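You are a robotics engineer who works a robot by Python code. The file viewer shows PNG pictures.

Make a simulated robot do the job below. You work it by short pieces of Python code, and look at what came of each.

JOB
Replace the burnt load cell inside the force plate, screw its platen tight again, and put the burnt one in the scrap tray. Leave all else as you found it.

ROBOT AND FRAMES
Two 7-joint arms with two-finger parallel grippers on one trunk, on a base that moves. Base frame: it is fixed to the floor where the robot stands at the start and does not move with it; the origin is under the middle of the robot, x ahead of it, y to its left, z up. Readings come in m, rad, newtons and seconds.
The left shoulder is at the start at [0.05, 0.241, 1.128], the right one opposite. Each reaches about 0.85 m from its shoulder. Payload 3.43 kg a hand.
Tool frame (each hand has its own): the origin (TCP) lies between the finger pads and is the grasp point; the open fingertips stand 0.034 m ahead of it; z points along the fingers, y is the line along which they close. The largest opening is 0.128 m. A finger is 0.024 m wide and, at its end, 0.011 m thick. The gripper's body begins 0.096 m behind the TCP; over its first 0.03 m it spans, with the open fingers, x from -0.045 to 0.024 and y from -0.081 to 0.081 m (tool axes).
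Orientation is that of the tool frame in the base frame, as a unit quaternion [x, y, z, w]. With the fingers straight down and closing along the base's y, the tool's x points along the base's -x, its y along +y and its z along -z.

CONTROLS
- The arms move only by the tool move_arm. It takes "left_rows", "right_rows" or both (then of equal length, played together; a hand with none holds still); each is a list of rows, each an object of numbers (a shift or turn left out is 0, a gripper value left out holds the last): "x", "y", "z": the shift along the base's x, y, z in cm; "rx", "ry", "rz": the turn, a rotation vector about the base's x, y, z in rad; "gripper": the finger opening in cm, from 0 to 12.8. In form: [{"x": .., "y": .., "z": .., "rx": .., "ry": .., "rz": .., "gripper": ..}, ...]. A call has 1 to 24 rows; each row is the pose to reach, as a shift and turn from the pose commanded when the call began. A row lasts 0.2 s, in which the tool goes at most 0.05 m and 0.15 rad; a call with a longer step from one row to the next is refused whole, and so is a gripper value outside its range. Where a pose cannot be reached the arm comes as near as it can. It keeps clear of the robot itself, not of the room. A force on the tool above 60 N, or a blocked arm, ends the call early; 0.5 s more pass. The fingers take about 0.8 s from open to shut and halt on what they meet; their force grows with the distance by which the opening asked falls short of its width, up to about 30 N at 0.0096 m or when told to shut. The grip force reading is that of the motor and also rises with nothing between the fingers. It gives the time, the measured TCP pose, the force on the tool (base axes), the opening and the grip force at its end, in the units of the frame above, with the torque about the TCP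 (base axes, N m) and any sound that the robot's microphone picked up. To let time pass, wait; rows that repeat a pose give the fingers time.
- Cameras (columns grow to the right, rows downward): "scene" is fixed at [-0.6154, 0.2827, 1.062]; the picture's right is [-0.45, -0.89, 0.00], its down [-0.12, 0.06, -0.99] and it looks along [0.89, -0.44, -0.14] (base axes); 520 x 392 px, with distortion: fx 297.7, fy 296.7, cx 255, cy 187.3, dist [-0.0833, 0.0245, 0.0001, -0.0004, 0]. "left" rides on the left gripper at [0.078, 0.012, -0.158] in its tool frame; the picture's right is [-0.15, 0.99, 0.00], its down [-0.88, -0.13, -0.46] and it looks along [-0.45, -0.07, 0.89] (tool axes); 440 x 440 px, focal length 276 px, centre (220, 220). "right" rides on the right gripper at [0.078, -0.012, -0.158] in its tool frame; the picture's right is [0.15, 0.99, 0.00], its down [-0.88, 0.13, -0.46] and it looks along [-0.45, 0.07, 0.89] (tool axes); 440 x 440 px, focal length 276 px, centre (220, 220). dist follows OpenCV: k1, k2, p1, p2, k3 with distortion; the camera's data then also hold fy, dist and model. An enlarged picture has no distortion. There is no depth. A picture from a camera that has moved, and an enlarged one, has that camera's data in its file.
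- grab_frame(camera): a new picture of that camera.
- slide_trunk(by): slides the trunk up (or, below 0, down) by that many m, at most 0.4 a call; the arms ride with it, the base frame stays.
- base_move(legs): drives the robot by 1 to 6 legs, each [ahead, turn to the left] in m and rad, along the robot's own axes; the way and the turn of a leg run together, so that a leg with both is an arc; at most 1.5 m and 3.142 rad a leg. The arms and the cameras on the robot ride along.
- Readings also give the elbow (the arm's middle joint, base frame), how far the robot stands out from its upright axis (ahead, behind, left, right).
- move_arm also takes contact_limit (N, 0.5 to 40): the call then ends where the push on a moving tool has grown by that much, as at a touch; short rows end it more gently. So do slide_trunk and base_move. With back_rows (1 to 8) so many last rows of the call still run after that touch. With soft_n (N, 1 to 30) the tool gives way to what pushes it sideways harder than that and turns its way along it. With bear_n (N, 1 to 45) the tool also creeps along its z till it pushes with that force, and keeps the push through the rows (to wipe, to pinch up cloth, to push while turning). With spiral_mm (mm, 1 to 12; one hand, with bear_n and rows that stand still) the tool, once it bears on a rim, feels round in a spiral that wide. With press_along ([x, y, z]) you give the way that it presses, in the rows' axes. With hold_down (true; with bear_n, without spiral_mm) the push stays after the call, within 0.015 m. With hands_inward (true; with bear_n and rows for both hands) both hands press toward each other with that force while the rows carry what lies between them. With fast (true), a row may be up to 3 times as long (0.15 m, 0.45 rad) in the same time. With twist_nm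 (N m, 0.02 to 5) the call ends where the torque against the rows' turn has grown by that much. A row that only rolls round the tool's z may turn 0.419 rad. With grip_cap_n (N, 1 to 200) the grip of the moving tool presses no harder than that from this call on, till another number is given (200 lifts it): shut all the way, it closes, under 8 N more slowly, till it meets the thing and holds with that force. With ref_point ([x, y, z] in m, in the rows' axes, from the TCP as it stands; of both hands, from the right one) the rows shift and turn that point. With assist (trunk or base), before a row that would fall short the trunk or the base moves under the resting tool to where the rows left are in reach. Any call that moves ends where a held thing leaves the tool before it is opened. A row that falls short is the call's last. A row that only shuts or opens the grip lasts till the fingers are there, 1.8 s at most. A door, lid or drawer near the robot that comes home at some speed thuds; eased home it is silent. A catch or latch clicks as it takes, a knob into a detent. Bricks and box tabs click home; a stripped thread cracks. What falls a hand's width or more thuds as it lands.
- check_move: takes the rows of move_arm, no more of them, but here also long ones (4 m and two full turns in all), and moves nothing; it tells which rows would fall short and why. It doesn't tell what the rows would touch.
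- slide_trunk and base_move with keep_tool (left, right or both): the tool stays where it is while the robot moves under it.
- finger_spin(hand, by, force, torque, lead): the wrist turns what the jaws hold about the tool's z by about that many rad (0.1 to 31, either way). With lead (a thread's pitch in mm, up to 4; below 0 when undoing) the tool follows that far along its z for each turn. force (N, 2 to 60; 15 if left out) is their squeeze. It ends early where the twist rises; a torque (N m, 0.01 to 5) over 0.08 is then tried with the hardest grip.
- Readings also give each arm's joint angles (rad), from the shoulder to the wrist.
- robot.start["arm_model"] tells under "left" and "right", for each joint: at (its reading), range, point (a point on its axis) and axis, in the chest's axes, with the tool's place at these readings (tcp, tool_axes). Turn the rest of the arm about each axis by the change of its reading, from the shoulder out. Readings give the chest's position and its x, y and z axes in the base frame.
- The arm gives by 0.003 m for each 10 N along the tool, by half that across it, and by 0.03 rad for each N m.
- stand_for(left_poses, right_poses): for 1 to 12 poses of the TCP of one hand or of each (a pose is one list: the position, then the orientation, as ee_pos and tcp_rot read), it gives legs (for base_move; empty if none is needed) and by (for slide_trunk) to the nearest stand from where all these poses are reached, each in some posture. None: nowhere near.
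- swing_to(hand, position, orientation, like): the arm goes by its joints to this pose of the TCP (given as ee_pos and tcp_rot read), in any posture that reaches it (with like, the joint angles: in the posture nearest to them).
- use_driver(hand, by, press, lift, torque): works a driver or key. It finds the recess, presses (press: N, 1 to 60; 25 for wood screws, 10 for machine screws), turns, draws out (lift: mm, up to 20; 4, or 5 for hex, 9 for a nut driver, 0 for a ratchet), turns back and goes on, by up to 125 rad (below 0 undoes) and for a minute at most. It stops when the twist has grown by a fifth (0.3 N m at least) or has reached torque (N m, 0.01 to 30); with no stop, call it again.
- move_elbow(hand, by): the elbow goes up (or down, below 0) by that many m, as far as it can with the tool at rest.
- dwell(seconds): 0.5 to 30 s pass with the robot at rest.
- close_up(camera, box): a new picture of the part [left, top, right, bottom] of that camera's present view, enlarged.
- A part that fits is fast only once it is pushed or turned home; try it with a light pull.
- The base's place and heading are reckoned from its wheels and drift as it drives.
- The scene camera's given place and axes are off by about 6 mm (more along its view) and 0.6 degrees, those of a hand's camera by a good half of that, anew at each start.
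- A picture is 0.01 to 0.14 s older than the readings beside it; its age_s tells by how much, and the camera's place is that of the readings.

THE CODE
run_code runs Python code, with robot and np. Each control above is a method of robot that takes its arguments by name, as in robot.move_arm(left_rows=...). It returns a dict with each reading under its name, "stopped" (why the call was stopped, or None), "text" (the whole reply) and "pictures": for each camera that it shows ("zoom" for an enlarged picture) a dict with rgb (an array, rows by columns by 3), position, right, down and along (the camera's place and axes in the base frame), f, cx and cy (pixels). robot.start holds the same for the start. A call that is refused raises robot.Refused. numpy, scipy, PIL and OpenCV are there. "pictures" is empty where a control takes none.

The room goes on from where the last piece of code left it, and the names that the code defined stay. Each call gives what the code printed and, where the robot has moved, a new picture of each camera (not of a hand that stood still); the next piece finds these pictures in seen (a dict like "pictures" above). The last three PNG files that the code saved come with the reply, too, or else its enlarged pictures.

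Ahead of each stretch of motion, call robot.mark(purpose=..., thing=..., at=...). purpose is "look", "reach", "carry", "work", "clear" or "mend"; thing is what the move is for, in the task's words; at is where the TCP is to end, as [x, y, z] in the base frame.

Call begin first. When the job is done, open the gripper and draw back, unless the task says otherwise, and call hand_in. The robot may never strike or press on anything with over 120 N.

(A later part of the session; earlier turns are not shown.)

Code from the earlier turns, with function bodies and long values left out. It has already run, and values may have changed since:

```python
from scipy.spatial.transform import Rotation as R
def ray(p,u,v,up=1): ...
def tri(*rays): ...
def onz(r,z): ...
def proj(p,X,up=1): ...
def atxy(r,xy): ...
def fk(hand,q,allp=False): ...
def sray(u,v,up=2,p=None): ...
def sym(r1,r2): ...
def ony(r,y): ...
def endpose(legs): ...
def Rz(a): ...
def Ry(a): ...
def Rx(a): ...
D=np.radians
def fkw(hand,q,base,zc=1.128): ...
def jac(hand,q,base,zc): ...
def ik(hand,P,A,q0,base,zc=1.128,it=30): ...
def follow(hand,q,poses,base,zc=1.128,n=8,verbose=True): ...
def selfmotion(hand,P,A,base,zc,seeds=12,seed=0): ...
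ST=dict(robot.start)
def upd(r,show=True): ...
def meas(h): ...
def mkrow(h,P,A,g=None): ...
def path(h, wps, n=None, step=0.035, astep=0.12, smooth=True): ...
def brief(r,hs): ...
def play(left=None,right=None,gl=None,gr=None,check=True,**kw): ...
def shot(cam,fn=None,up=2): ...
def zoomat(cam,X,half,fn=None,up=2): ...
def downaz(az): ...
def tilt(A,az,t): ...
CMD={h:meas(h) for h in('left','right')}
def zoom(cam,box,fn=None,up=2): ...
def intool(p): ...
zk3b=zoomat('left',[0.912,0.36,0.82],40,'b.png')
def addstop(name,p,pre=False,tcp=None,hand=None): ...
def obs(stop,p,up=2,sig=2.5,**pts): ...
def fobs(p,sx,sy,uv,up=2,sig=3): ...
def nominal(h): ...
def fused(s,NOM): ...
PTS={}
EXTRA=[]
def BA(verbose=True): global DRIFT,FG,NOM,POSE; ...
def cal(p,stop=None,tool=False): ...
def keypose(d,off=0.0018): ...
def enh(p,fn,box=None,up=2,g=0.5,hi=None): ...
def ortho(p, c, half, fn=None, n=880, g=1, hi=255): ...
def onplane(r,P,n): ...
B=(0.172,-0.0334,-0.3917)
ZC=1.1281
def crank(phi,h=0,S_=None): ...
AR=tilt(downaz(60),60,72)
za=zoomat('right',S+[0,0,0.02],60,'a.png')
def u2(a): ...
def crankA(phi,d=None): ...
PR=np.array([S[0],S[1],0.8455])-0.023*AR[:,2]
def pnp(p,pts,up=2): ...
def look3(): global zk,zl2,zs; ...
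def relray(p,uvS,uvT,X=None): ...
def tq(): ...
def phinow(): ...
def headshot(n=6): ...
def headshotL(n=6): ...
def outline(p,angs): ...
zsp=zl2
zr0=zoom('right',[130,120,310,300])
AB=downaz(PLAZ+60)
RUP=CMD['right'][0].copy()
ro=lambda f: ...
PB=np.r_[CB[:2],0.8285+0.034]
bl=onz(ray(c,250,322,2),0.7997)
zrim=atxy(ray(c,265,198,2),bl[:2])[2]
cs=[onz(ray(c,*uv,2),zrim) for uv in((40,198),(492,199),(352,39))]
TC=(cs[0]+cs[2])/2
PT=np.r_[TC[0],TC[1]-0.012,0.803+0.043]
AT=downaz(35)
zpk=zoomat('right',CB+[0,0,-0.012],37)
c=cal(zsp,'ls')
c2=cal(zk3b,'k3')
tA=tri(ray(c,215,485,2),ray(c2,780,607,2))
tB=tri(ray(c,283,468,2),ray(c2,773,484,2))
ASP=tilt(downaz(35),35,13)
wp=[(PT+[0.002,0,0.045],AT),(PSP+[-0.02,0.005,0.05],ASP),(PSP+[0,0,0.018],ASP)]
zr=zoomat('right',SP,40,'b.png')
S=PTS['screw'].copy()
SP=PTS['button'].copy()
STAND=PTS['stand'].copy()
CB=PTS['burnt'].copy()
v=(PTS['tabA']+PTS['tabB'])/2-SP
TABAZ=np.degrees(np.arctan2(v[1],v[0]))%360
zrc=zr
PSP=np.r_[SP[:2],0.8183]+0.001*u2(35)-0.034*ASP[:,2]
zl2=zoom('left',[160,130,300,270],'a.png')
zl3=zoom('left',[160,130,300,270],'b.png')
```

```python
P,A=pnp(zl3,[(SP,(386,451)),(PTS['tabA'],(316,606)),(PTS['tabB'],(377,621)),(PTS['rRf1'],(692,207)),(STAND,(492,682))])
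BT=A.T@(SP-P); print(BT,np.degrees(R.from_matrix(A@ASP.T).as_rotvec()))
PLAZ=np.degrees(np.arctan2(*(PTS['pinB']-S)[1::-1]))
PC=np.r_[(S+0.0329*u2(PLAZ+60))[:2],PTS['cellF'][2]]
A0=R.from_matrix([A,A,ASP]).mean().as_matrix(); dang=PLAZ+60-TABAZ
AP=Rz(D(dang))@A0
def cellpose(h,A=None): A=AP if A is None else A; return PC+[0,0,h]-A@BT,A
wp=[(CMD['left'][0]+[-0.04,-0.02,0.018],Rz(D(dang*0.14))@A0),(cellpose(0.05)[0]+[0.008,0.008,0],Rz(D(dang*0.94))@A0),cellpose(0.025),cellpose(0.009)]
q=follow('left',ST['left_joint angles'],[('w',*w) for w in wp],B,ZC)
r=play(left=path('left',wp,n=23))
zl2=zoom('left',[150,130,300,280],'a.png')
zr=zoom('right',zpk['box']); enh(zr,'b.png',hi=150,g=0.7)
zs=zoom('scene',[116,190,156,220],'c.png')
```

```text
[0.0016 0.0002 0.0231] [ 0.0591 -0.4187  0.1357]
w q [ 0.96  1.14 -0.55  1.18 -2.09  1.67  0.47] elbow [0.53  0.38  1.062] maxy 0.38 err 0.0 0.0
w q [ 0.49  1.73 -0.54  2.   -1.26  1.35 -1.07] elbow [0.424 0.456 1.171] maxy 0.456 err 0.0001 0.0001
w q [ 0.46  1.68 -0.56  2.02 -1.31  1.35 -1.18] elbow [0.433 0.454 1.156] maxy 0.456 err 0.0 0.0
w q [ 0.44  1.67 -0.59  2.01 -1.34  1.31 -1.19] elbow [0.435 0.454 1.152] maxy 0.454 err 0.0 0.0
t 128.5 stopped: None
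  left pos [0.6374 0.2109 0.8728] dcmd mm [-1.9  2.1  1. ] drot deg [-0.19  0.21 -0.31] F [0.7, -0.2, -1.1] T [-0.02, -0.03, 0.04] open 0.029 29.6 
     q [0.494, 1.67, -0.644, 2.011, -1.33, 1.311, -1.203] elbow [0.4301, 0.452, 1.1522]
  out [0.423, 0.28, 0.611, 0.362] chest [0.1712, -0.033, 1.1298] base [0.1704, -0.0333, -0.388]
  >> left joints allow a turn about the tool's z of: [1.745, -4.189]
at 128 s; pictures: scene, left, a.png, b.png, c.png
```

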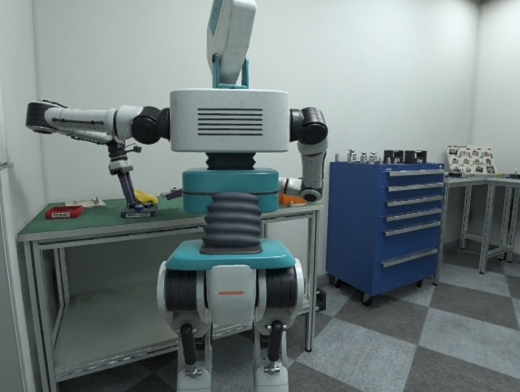

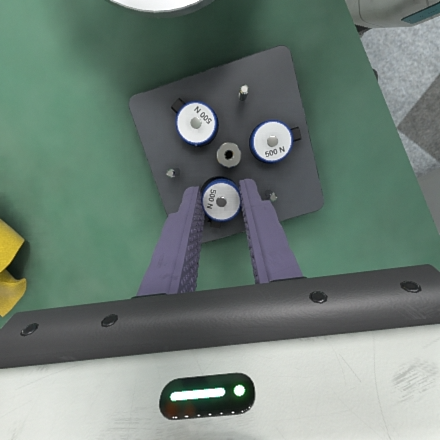

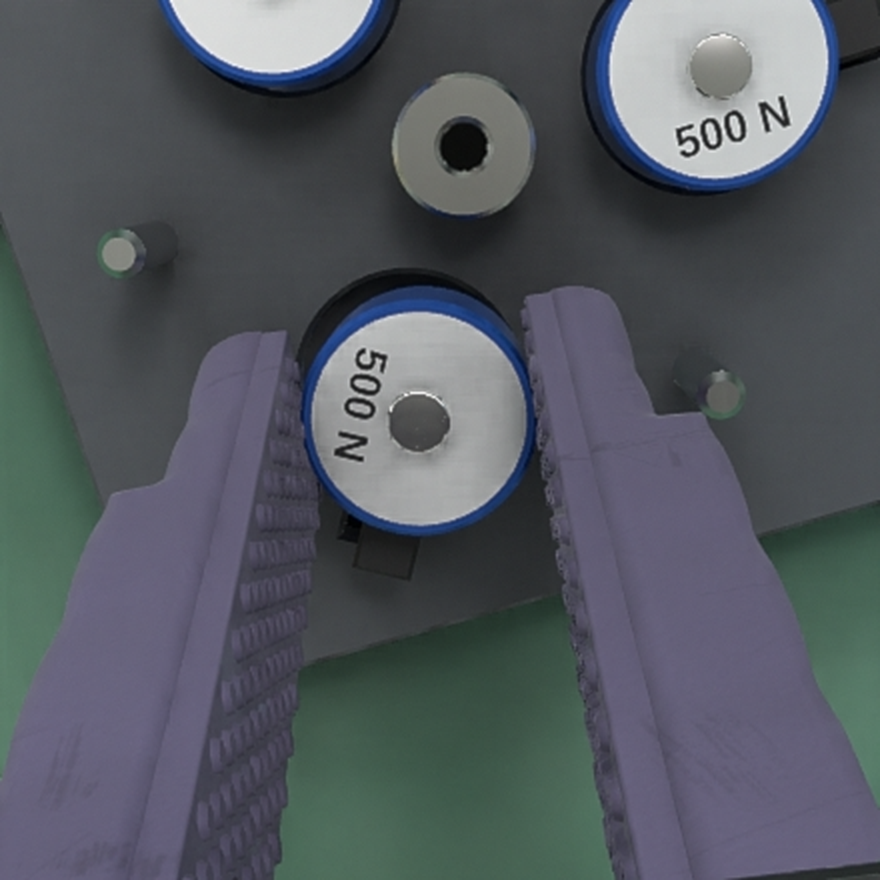

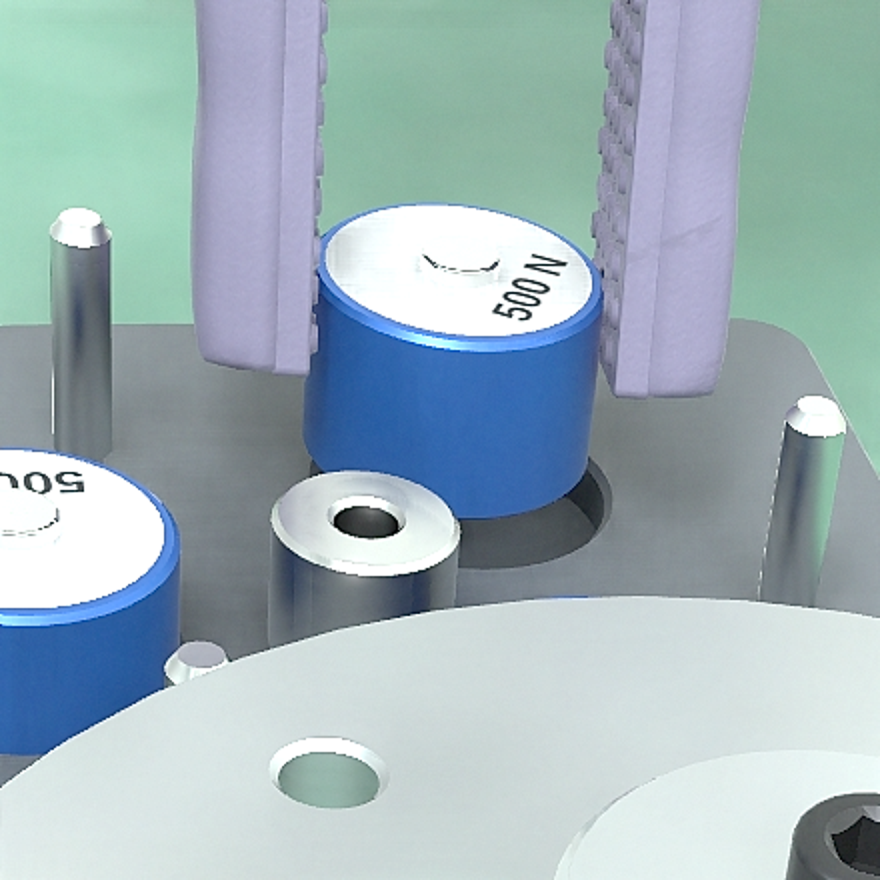

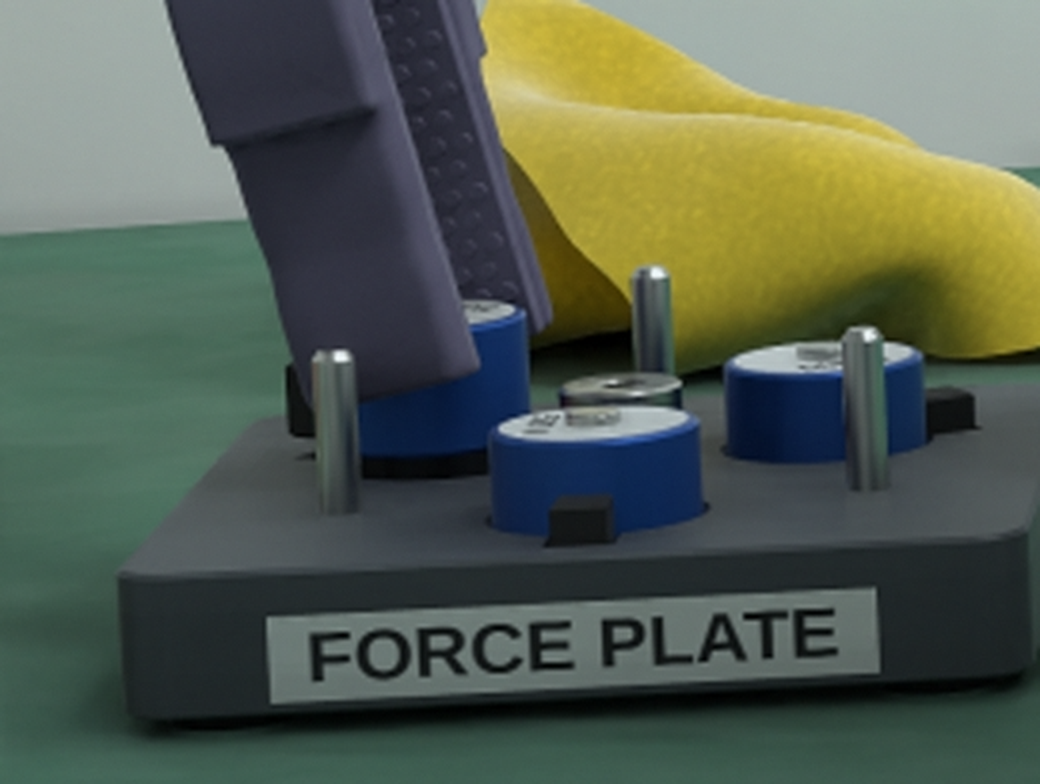

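```python
def cellerr(p,pts):
    P,A=pnp(p,[(PTS[n],uv) for n,uv in pts.items()]); e=P+A@BT-PC
    bot=e+(A@AP.T)@[0,0,-0.021]
    print('button',e*1e3,'bottom xy',bot[:2]*1e3,'rot',np.degrees(R.from_matrix(A@AP.T).as_rotvec())); return e
e=cellerr(zl2,dict(post=(464,144),cellF=(721,65),pinB=(117,254),pinL=(724,396)))
CMD['left']=(CMD['left'][0]+0.65*(e-[0,0,0.009]),AP)
r=play(left=[cellpose(0.008),cellpose(0.0065)])
zl2=zoom('left',[150,130,300,280],'a.png')
zr=zoom('right',zpk['box']); enh(zr,'b.png',hi=150,g=0.7);
```

```text
button [-1.4754  1.8665  9.8455] bottom xy [-1.5363  1.7912] rot [-0.2056  0.1658 -0.2189]
t 129.2 stopped: None
  left pos [0.6384 0.2094 0.8699] dcmd mm [-0.9  0.6  0.6] drot deg [-0.19  0.21 -0.31] F [0.6, 0.2, -0.5] T [-0.01, -0.04, -0.02] open 0.029 30.1 
     q [0.49, 1.658, -0.644, 2.007, -1.342, 1.312, -1.196] elbow [0.4347, 0.452, 1.1487]
  out [0.423, 0.28, 0.611, 0.362] chest [0.1712, -0.0329, 1.1298] base [0.1704, -0.0333, -0.388]
  >> left joints allow a turn about the tool's z of: [1.745, -4.189]
at 129 s; pictures: scene, left, a.png, b.png
```

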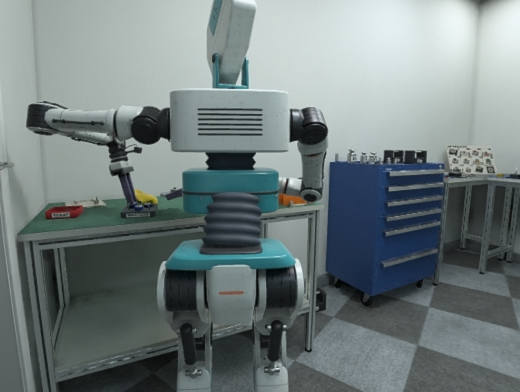

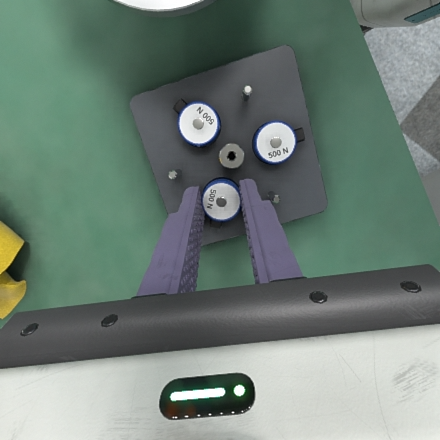

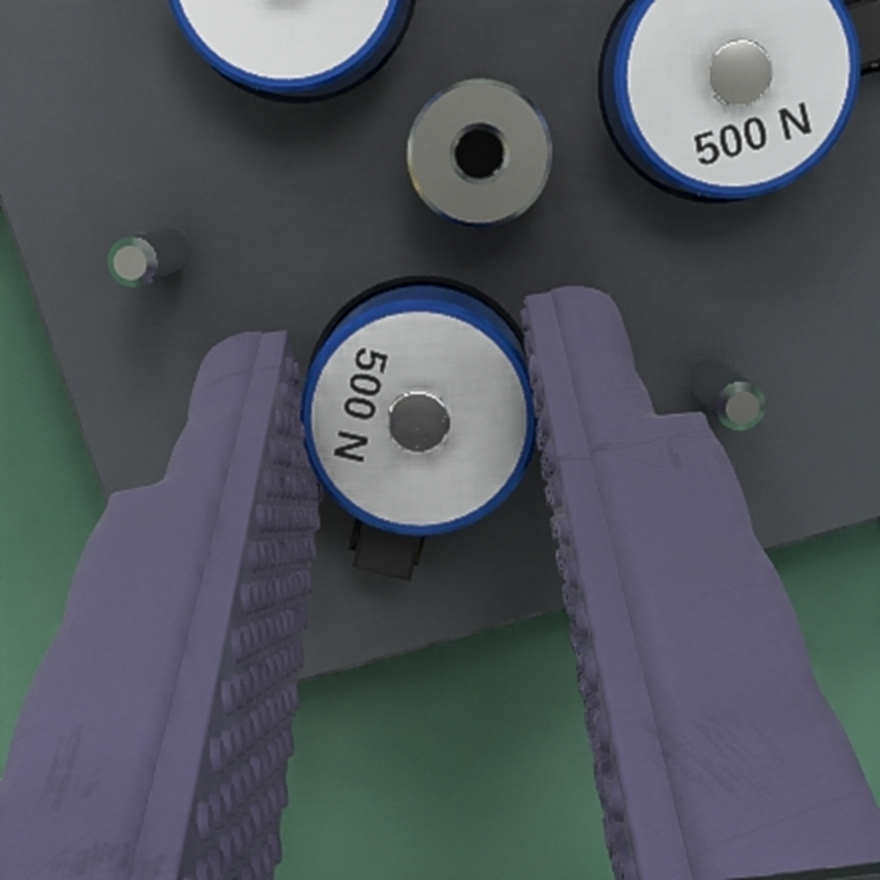

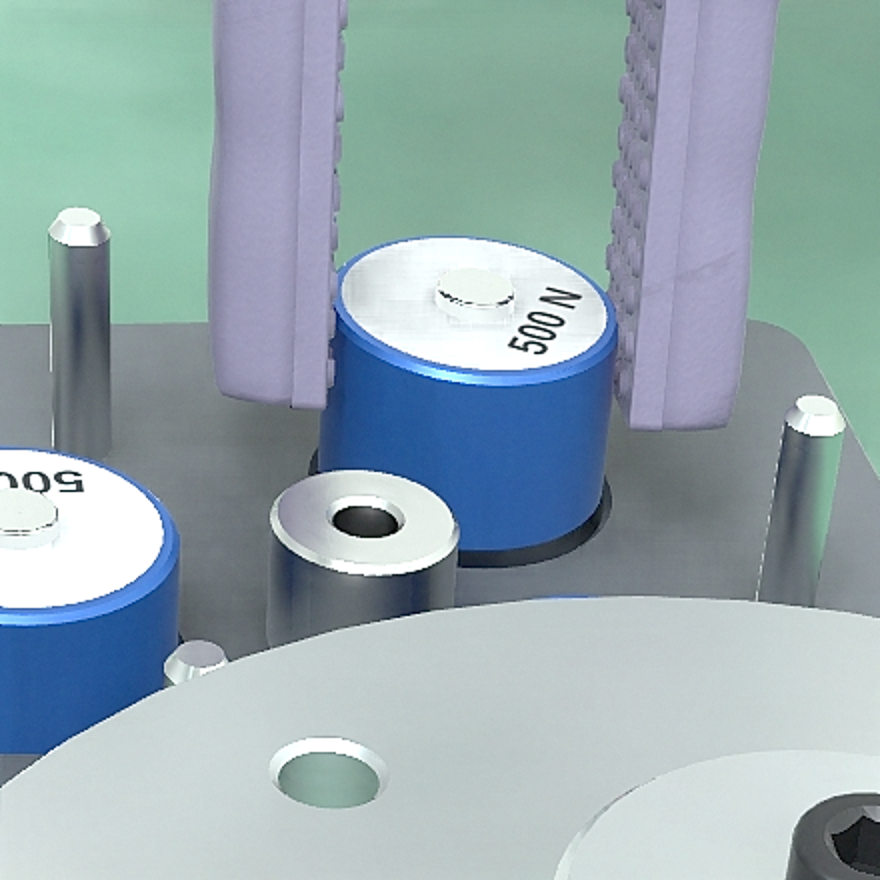

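```python
e=cellerr(zl2,dict(post=(479,151),cellF=(741,71),pinB=(129,262),pinL=(743,407)))
assert np.hypot(*e[:2])<0.0009
CMD['left']=(CMD['left'][0]+0.5*(e-[0,0,0.0065]),AP)
r=play(left=[cellpose(h) for h in(0.0055,0.0045,0.0033,0.002,0.001,0,-0.001,-0.002,-0.0028)],contact_limit=6)
print((meas('left')[0]+meas('left')[1]@BT-PC)*1e3)
zl2=zoom('left',[150,130,300,280],'a.png')
zr=zoom('right',zpk['box'],'b.png')
zs=zoom('scene',[116,190,156,220],'c.png')
```

```text
button [-0.1942  0.2337  6.5775] bottom xy [-0.2641  0.1603] rot [-0.2007  0.1904 -0.1899]
t 131.7 stopped: stopped in row 9 (left hand): the force on the tool changed by as much as was asked; the commanded pose now lies on the row's line, as far along as the tool got
  left pos [0.6397 0.208  0.8627] dcmd mm [ 0.4 -0.8  2.7] drot deg [-0.19  0.21 -0.31] F [-0.5, 0.5, 0.0] T [-0.04, 0.04, 0.01] open 0.029 29.9 
     q [0.482, 1.649, -0.651, 2.004, -1.354, 1.299, -1.196] elbow [0.4366, 0.4506, 1.1452]
  out [0.423, 0.28, 0.611, 0.362] chest [0.1711, -0.033, 1.1297] base [0.1704, -0.0333, -0.388]
  >> left joints allow a turn about the tool's z of: [1.745, -4.189]
  >> stopped in row 9 (left hand): the force on the tool changed by as much as was asked; the commanded pose now lies on the row's line, as far along as the tool got
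[ 0.2676 -0.8917 -0.1087]
at 132 s; pictures: scene, left, a.png, b.png, c.png
```

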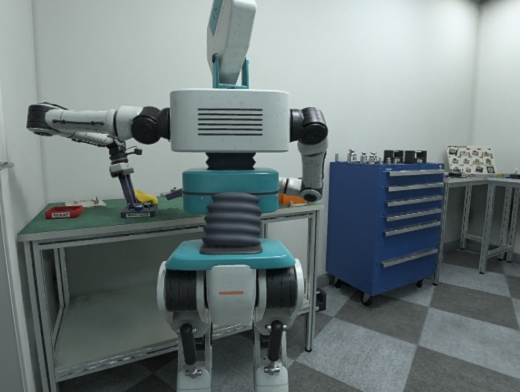

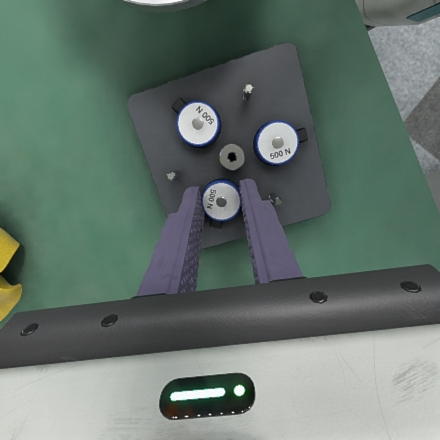

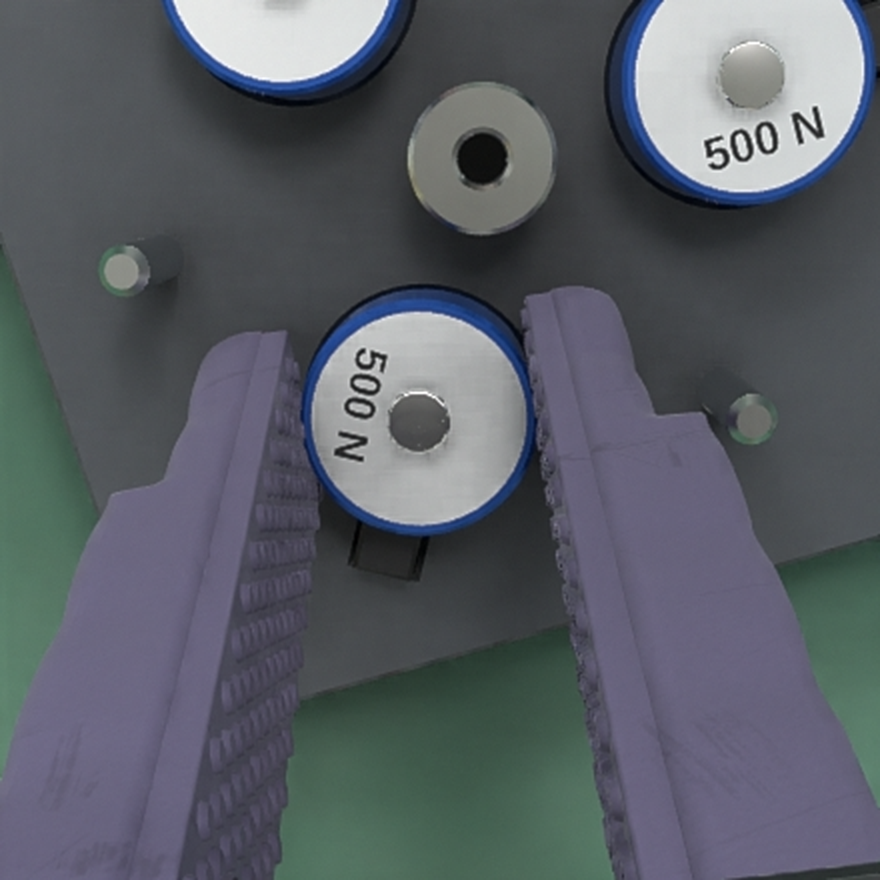

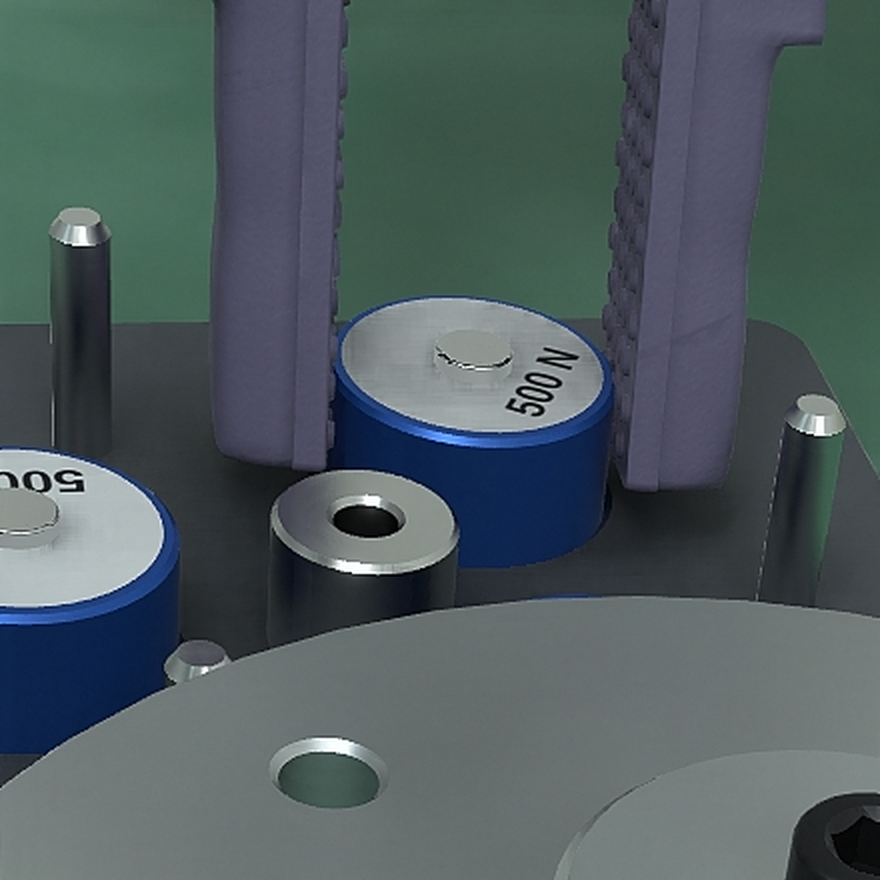

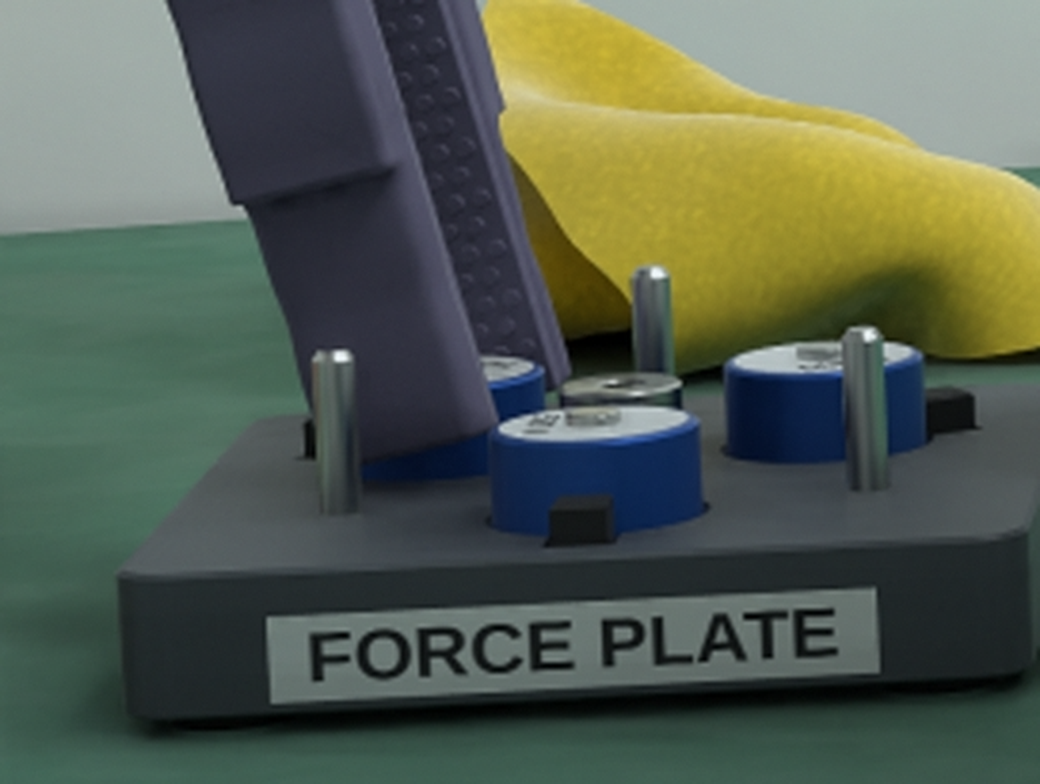

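```python
e=cellerr(zl2,dict(post=(482,158),cellF=(752,74),pinB=(120,271),pinL=(755,421)))
print('burnt button was at',((508/2-zrc['cx']*0-0)*0), proj(cal(zr,'rb'),PTS['burnt'],2),'cellF',proj(cal(zr,'rb'),PTS['cellF'],2),'post',proj(cal(zr,'rb'),PTS['post'],2))
CMD['left']=cellpose(0)
AS=downaz(-40); HOV=np.r_[S[:2],0.952]
robot.mark(purpose='clear',thing='new load cell',at=[float(v) for v in HOV])
r=play(left=[CMD['left']],gl=3.7)
wp=[(CMD['left'][0]+[0,0,0.04],AP),(HOV,AS)]
ps=path('left',wp)
r=play(left=ps,gl=[3.7]*3+list(np.linspace(3.4,2.0,len(ps)-3)))
zl2=zoom('left',[150,90,300,240],'a.png')
zr=zoom('right',zpk['box'],'b.png')
zs=zoom('scene',[116,190,156,220],'c.png')
```

```text
button [-0.2557 -0.5002  0.1659] bottom xy [-0.3213 -0.5933] rot [-0.2544  0.1786 -0.1985]
burnt button was at 0.0 [474.0618 348.8301] cellF [ 16.2772 510.4192] post [366.7137 517.9455]
t 132.5 stopped: None
  left pos [0.6399 0.208  0.8626] dcmd mm [ 0.6 -0.8 -0.2] drot deg [-0.19  0.21 -0.31] F [-0.6, -0.3, 0.2] T [0.03, -0.03, -0.03] open 0.037 0.1 
     q [0.482, 1.649, -0.651, 2.004, -1.354, 1.299, -1.196] elbow [0.4366, 0.4506, 1.1452]
  out [0.423, 0.28, 0.611, 0.362] chest [0.1712, -0.033, 1.1298] base [0.1704, -0.0333, -0.388]
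  >> left_mean force: [-0.05, -0.3, 0.2]
  >> right_mean force: [0.02, 0.15, -2.78]
  >> left joints allow a turn about the tool's z of: [1.745, -4.189]
t 135.9 stopped: None
  left pos [0.6146 0.1766 0.9532] dcmd mm [-0.1 -1.4  1.2] drot deg [-0.37 -0.35  0.01] F [0.1, 0.7, -0.8] T [-0.03, 0.01, -0.02] open 0.0191 0.0 
     q [0.689, 1.384, -0.396, 2.213, -1.51, 1.888, 0.443] elbow [0.4808, 0.4283, 1.0915]
  out [0.423, 0.28, 0.613, 0.362] chest [0.1711, -0.033, 1.1298] base [0.1704, -0.0333, -0.388]
  >> left joints allow a turn about the tool's z of: [3.316, -2.443]
at 136 s; pictures: scene, left, a.png, b.png, c.png
```

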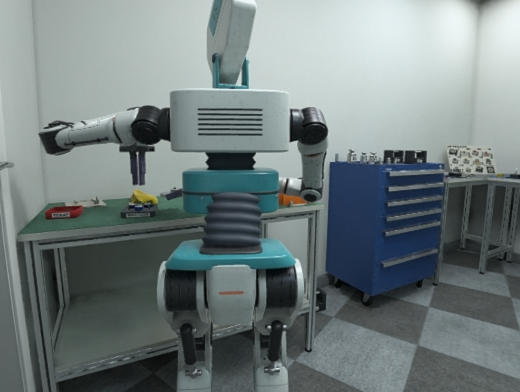

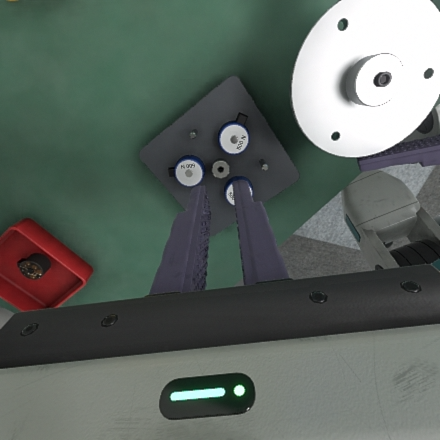

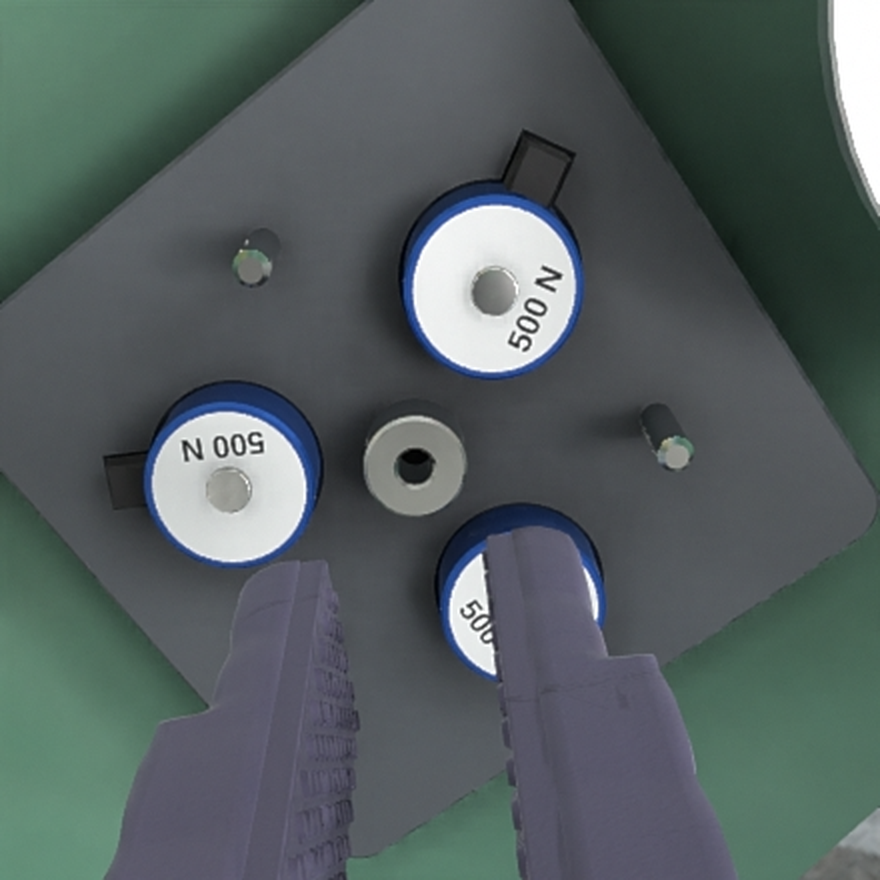

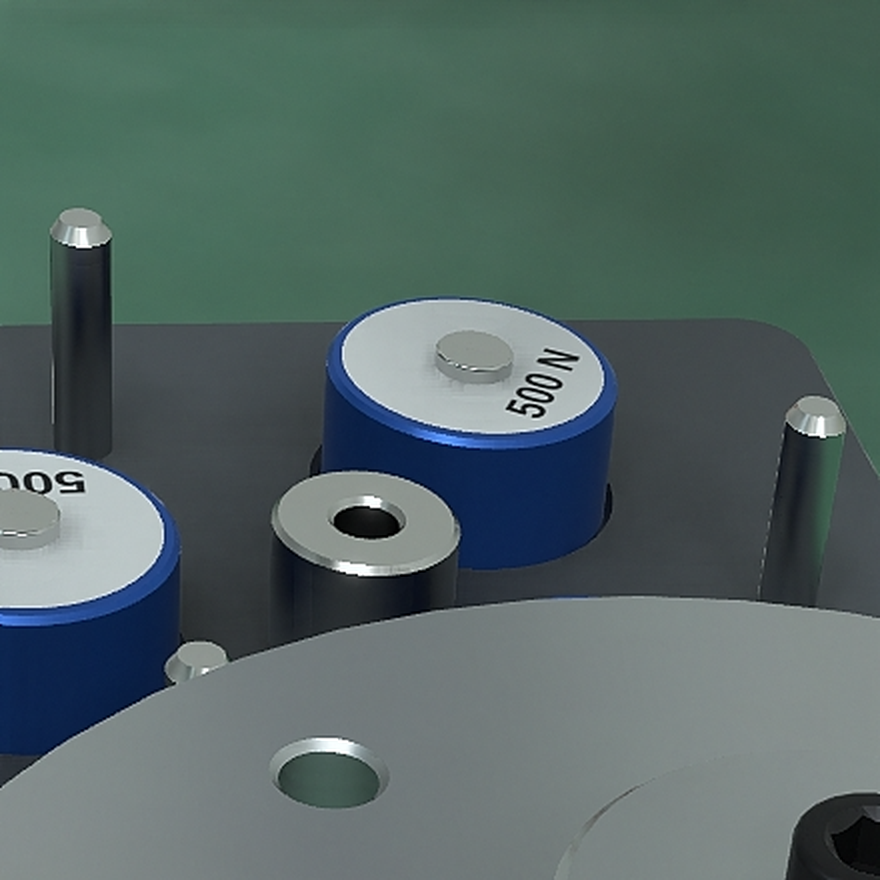

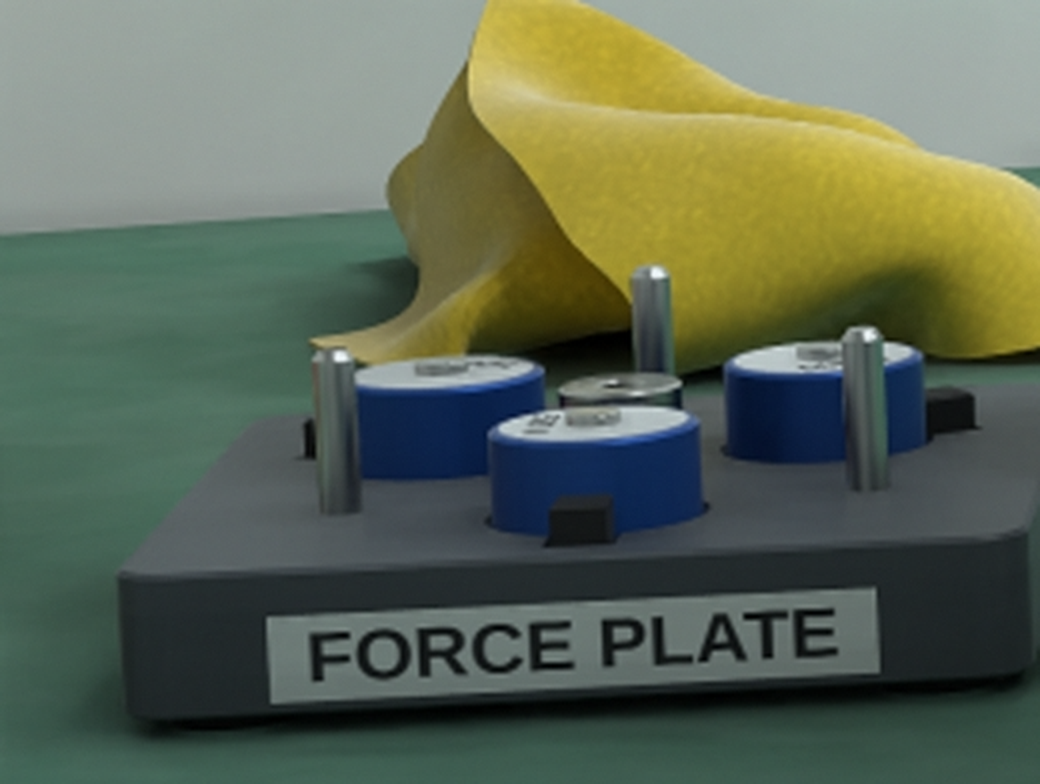

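```python
addstop('lv',zl2); obs('lv',zl2,post=(415,465),pinB=(251,269),pinR=(677,457),newc=(229,492),cellR=(494,292)); zlv=zl2
obs('rb',zr,newc=(475,350))
EXTRA.append(lambda p:[(p['cellR'][2]-p['cellF'][2])/0.0001])
BA(False); print(PTS['newc'],PTS['cellF'],PTS['burnt'],PTS['screw']-S)
robot.mark(purpose='carry',thing='platen back on its pins',at=[float(v) for v in PR])
r=play(right=path('right',[(RUP+[0,0,0.002],AR)],n=7)+[(PR+[0,0,0.022],AR),(PR+[0,0,0.016],AR),(PR+[0,0,0.0145],AR)])
zl2=zoom('left',[150,100,300,250],'a.png')
zr=zoom('right',[130,120,310,300],'b.png')
zs=zoom('scene',[116,186,156,216],'c.png')
```

```text
[0.6365 0.2021 0.8406] [0.5824 0.1847 0.8407] [0.6366 0.2023 0.8407] [-0.     -0.0001  0.    ]
t 138.1 stopped: None
  right pos [0.6028 0.1601 0.8631] dcmd mm [-1.   1.1 -4. ] drot deg [-0.16  0.31 -0.21] F [-0.5, -0.5, -2.8] T [-0.04, 0.02, 0.0] open 0.1155 30.2 
     q [0.674, -0.162, -1.344, 1.477, -2.508, 0.51, 0.0] elbow [0.3317, -0.2838, 0.8964]
  out [0.422, 0.28, 0.613, 0.299] chest [0.1712, -0.0329, 1.1303] base [0.1704, -0.0333, -0.388]
  >> right joints allow a turn about the tool's z of: [0.524, -3.84]
at 138 s; pictures: scene, right, a.png, b.png, c.png
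```

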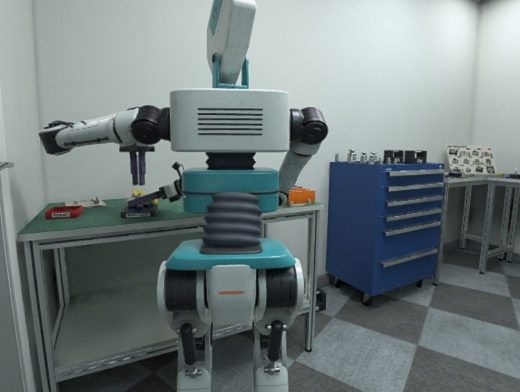

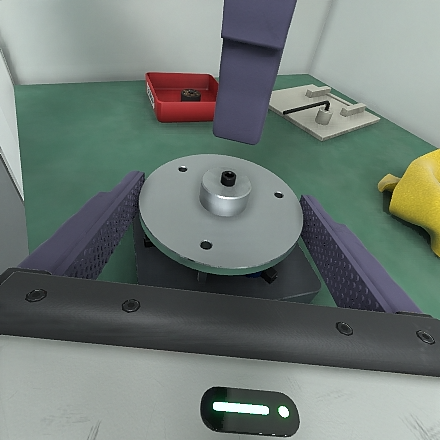

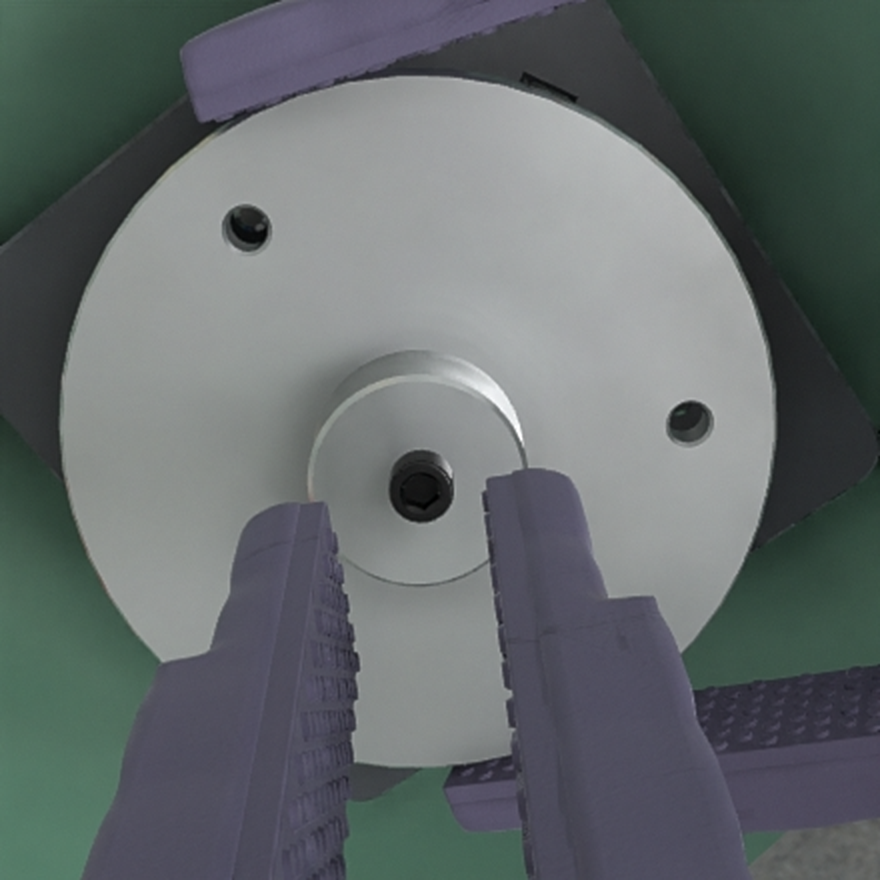

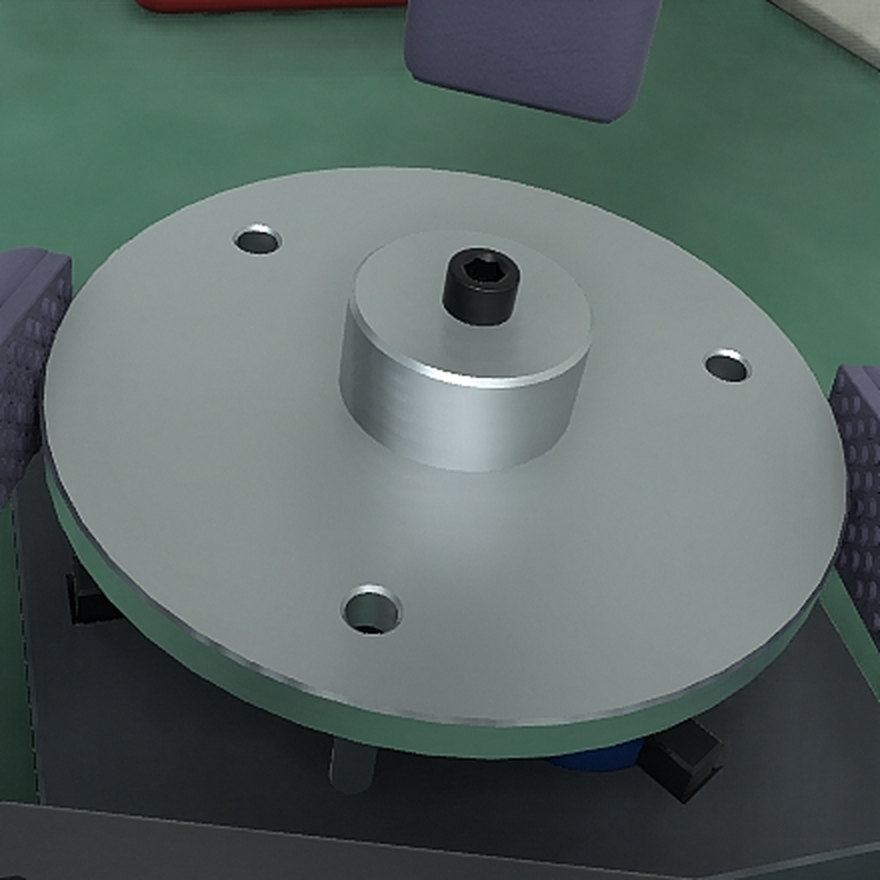

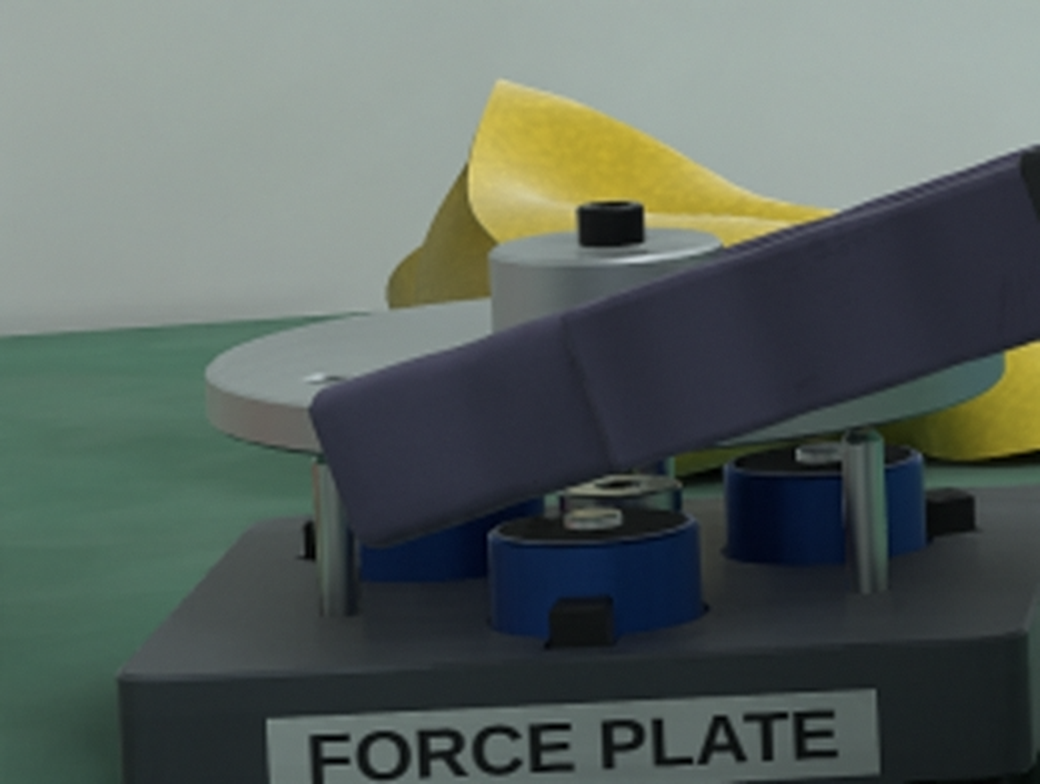

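```python
zh=zoom('scene',[118,180,158,210])
d=onplane(ray(zs,611,206,2),S,u2(-5))-onplane(ray(zh,560.5,442,2),S,u2(-5)); print('scene',d*1e3)
SLOT=onz(ray(cal(zlv,'lv'),525,130,2),0.8245)
def platerr(p,uvslot,holes,dz):
    c=cal(p,'lv'); o,dd=ray(c,*uvslot,2); c['position']=SLOT-dd*((SLOT-o)@dd)
    es=[onz(ray(c,*uv,2),0.8487+dz)[:2]-PTS[n][:2] for n,uv in holes.items()]; print(dz,np.array(es)*1e3); return np.mean(es,0)
for dz in(0.012,d[2]): e=platerr(zl2,(524,73),dict(pinB=(247,228),pinR=(690,423)),dz)
print(cal(zr)['P']-cal(zr0)['P'])
```

```text
scene [-0.0428 -0.4897 12.86  ]
0.012 [[-0.7127  0.0101]
 [-1.2964  0.2517]]
0.012860009615341395 [[-0.678  -0.1556]
 [-1.0156  0.1648]]
[-0.0005  0.0001  0.0134]
at 138 s; pictures: 309_zoom.png
```

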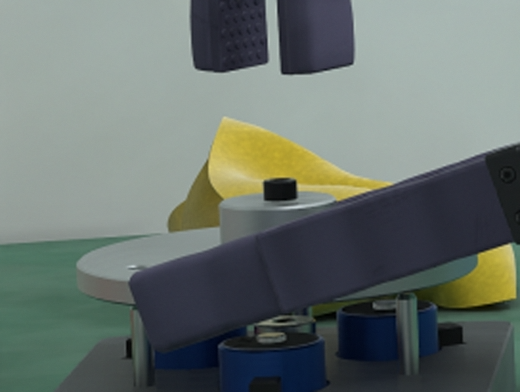

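```python
PR2=PR+[0.0007,0,0]
r=play(right=[(PR2+[0,0,h],AR) for h in(0.0135,0.012,0.0105,0.009,0.0075,0.0055,0.0035,0.002,0.001,0.0,-0.0007)],contact_limit=6)
zl2=zoom('left',[150,100,300,250],'a.png')
zr=zoom('right',[130,120,310,300],'b.png')
zs=zoom('scene',[118,180,158,210],'c.png')
```

```text
t 141.2 stopped: stopped in row 11 (right hand): the force on the tool changed by as much as was asked; the commanded pose now lies on the row's line, as far along as the tool got
  right pos [0.6031 0.1588 0.8506] dcmd mm [-1.4 -0.2 -1.3] drot deg [ 0.07  0.05 -0.35] F [0.8, -0.4, -1.4] T [0.06, 0.0, 0.01] open 0.1155 29.4 
     q [0.665, -0.161, -1.358, 1.445, -2.494, 0.468, -0.023] elbow [0.3303, -0.2857, 0.8948]
  out [0.422, 0.28, 0.613, 0.299] chest [0.171, -0.033, 1.1302] base [0.1704, -0.0333, -0.388]
  >> right joints allow a turn about the tool's z of: [0.524, -3.665]
  >> stopped in row 11 (right hand): the force on the tool changed by as much as was asked; the commanded pose now lies on the row's line, as far along as the tool got
at 141 s; pictures: scene, right, a.png, b.png, c.png
```

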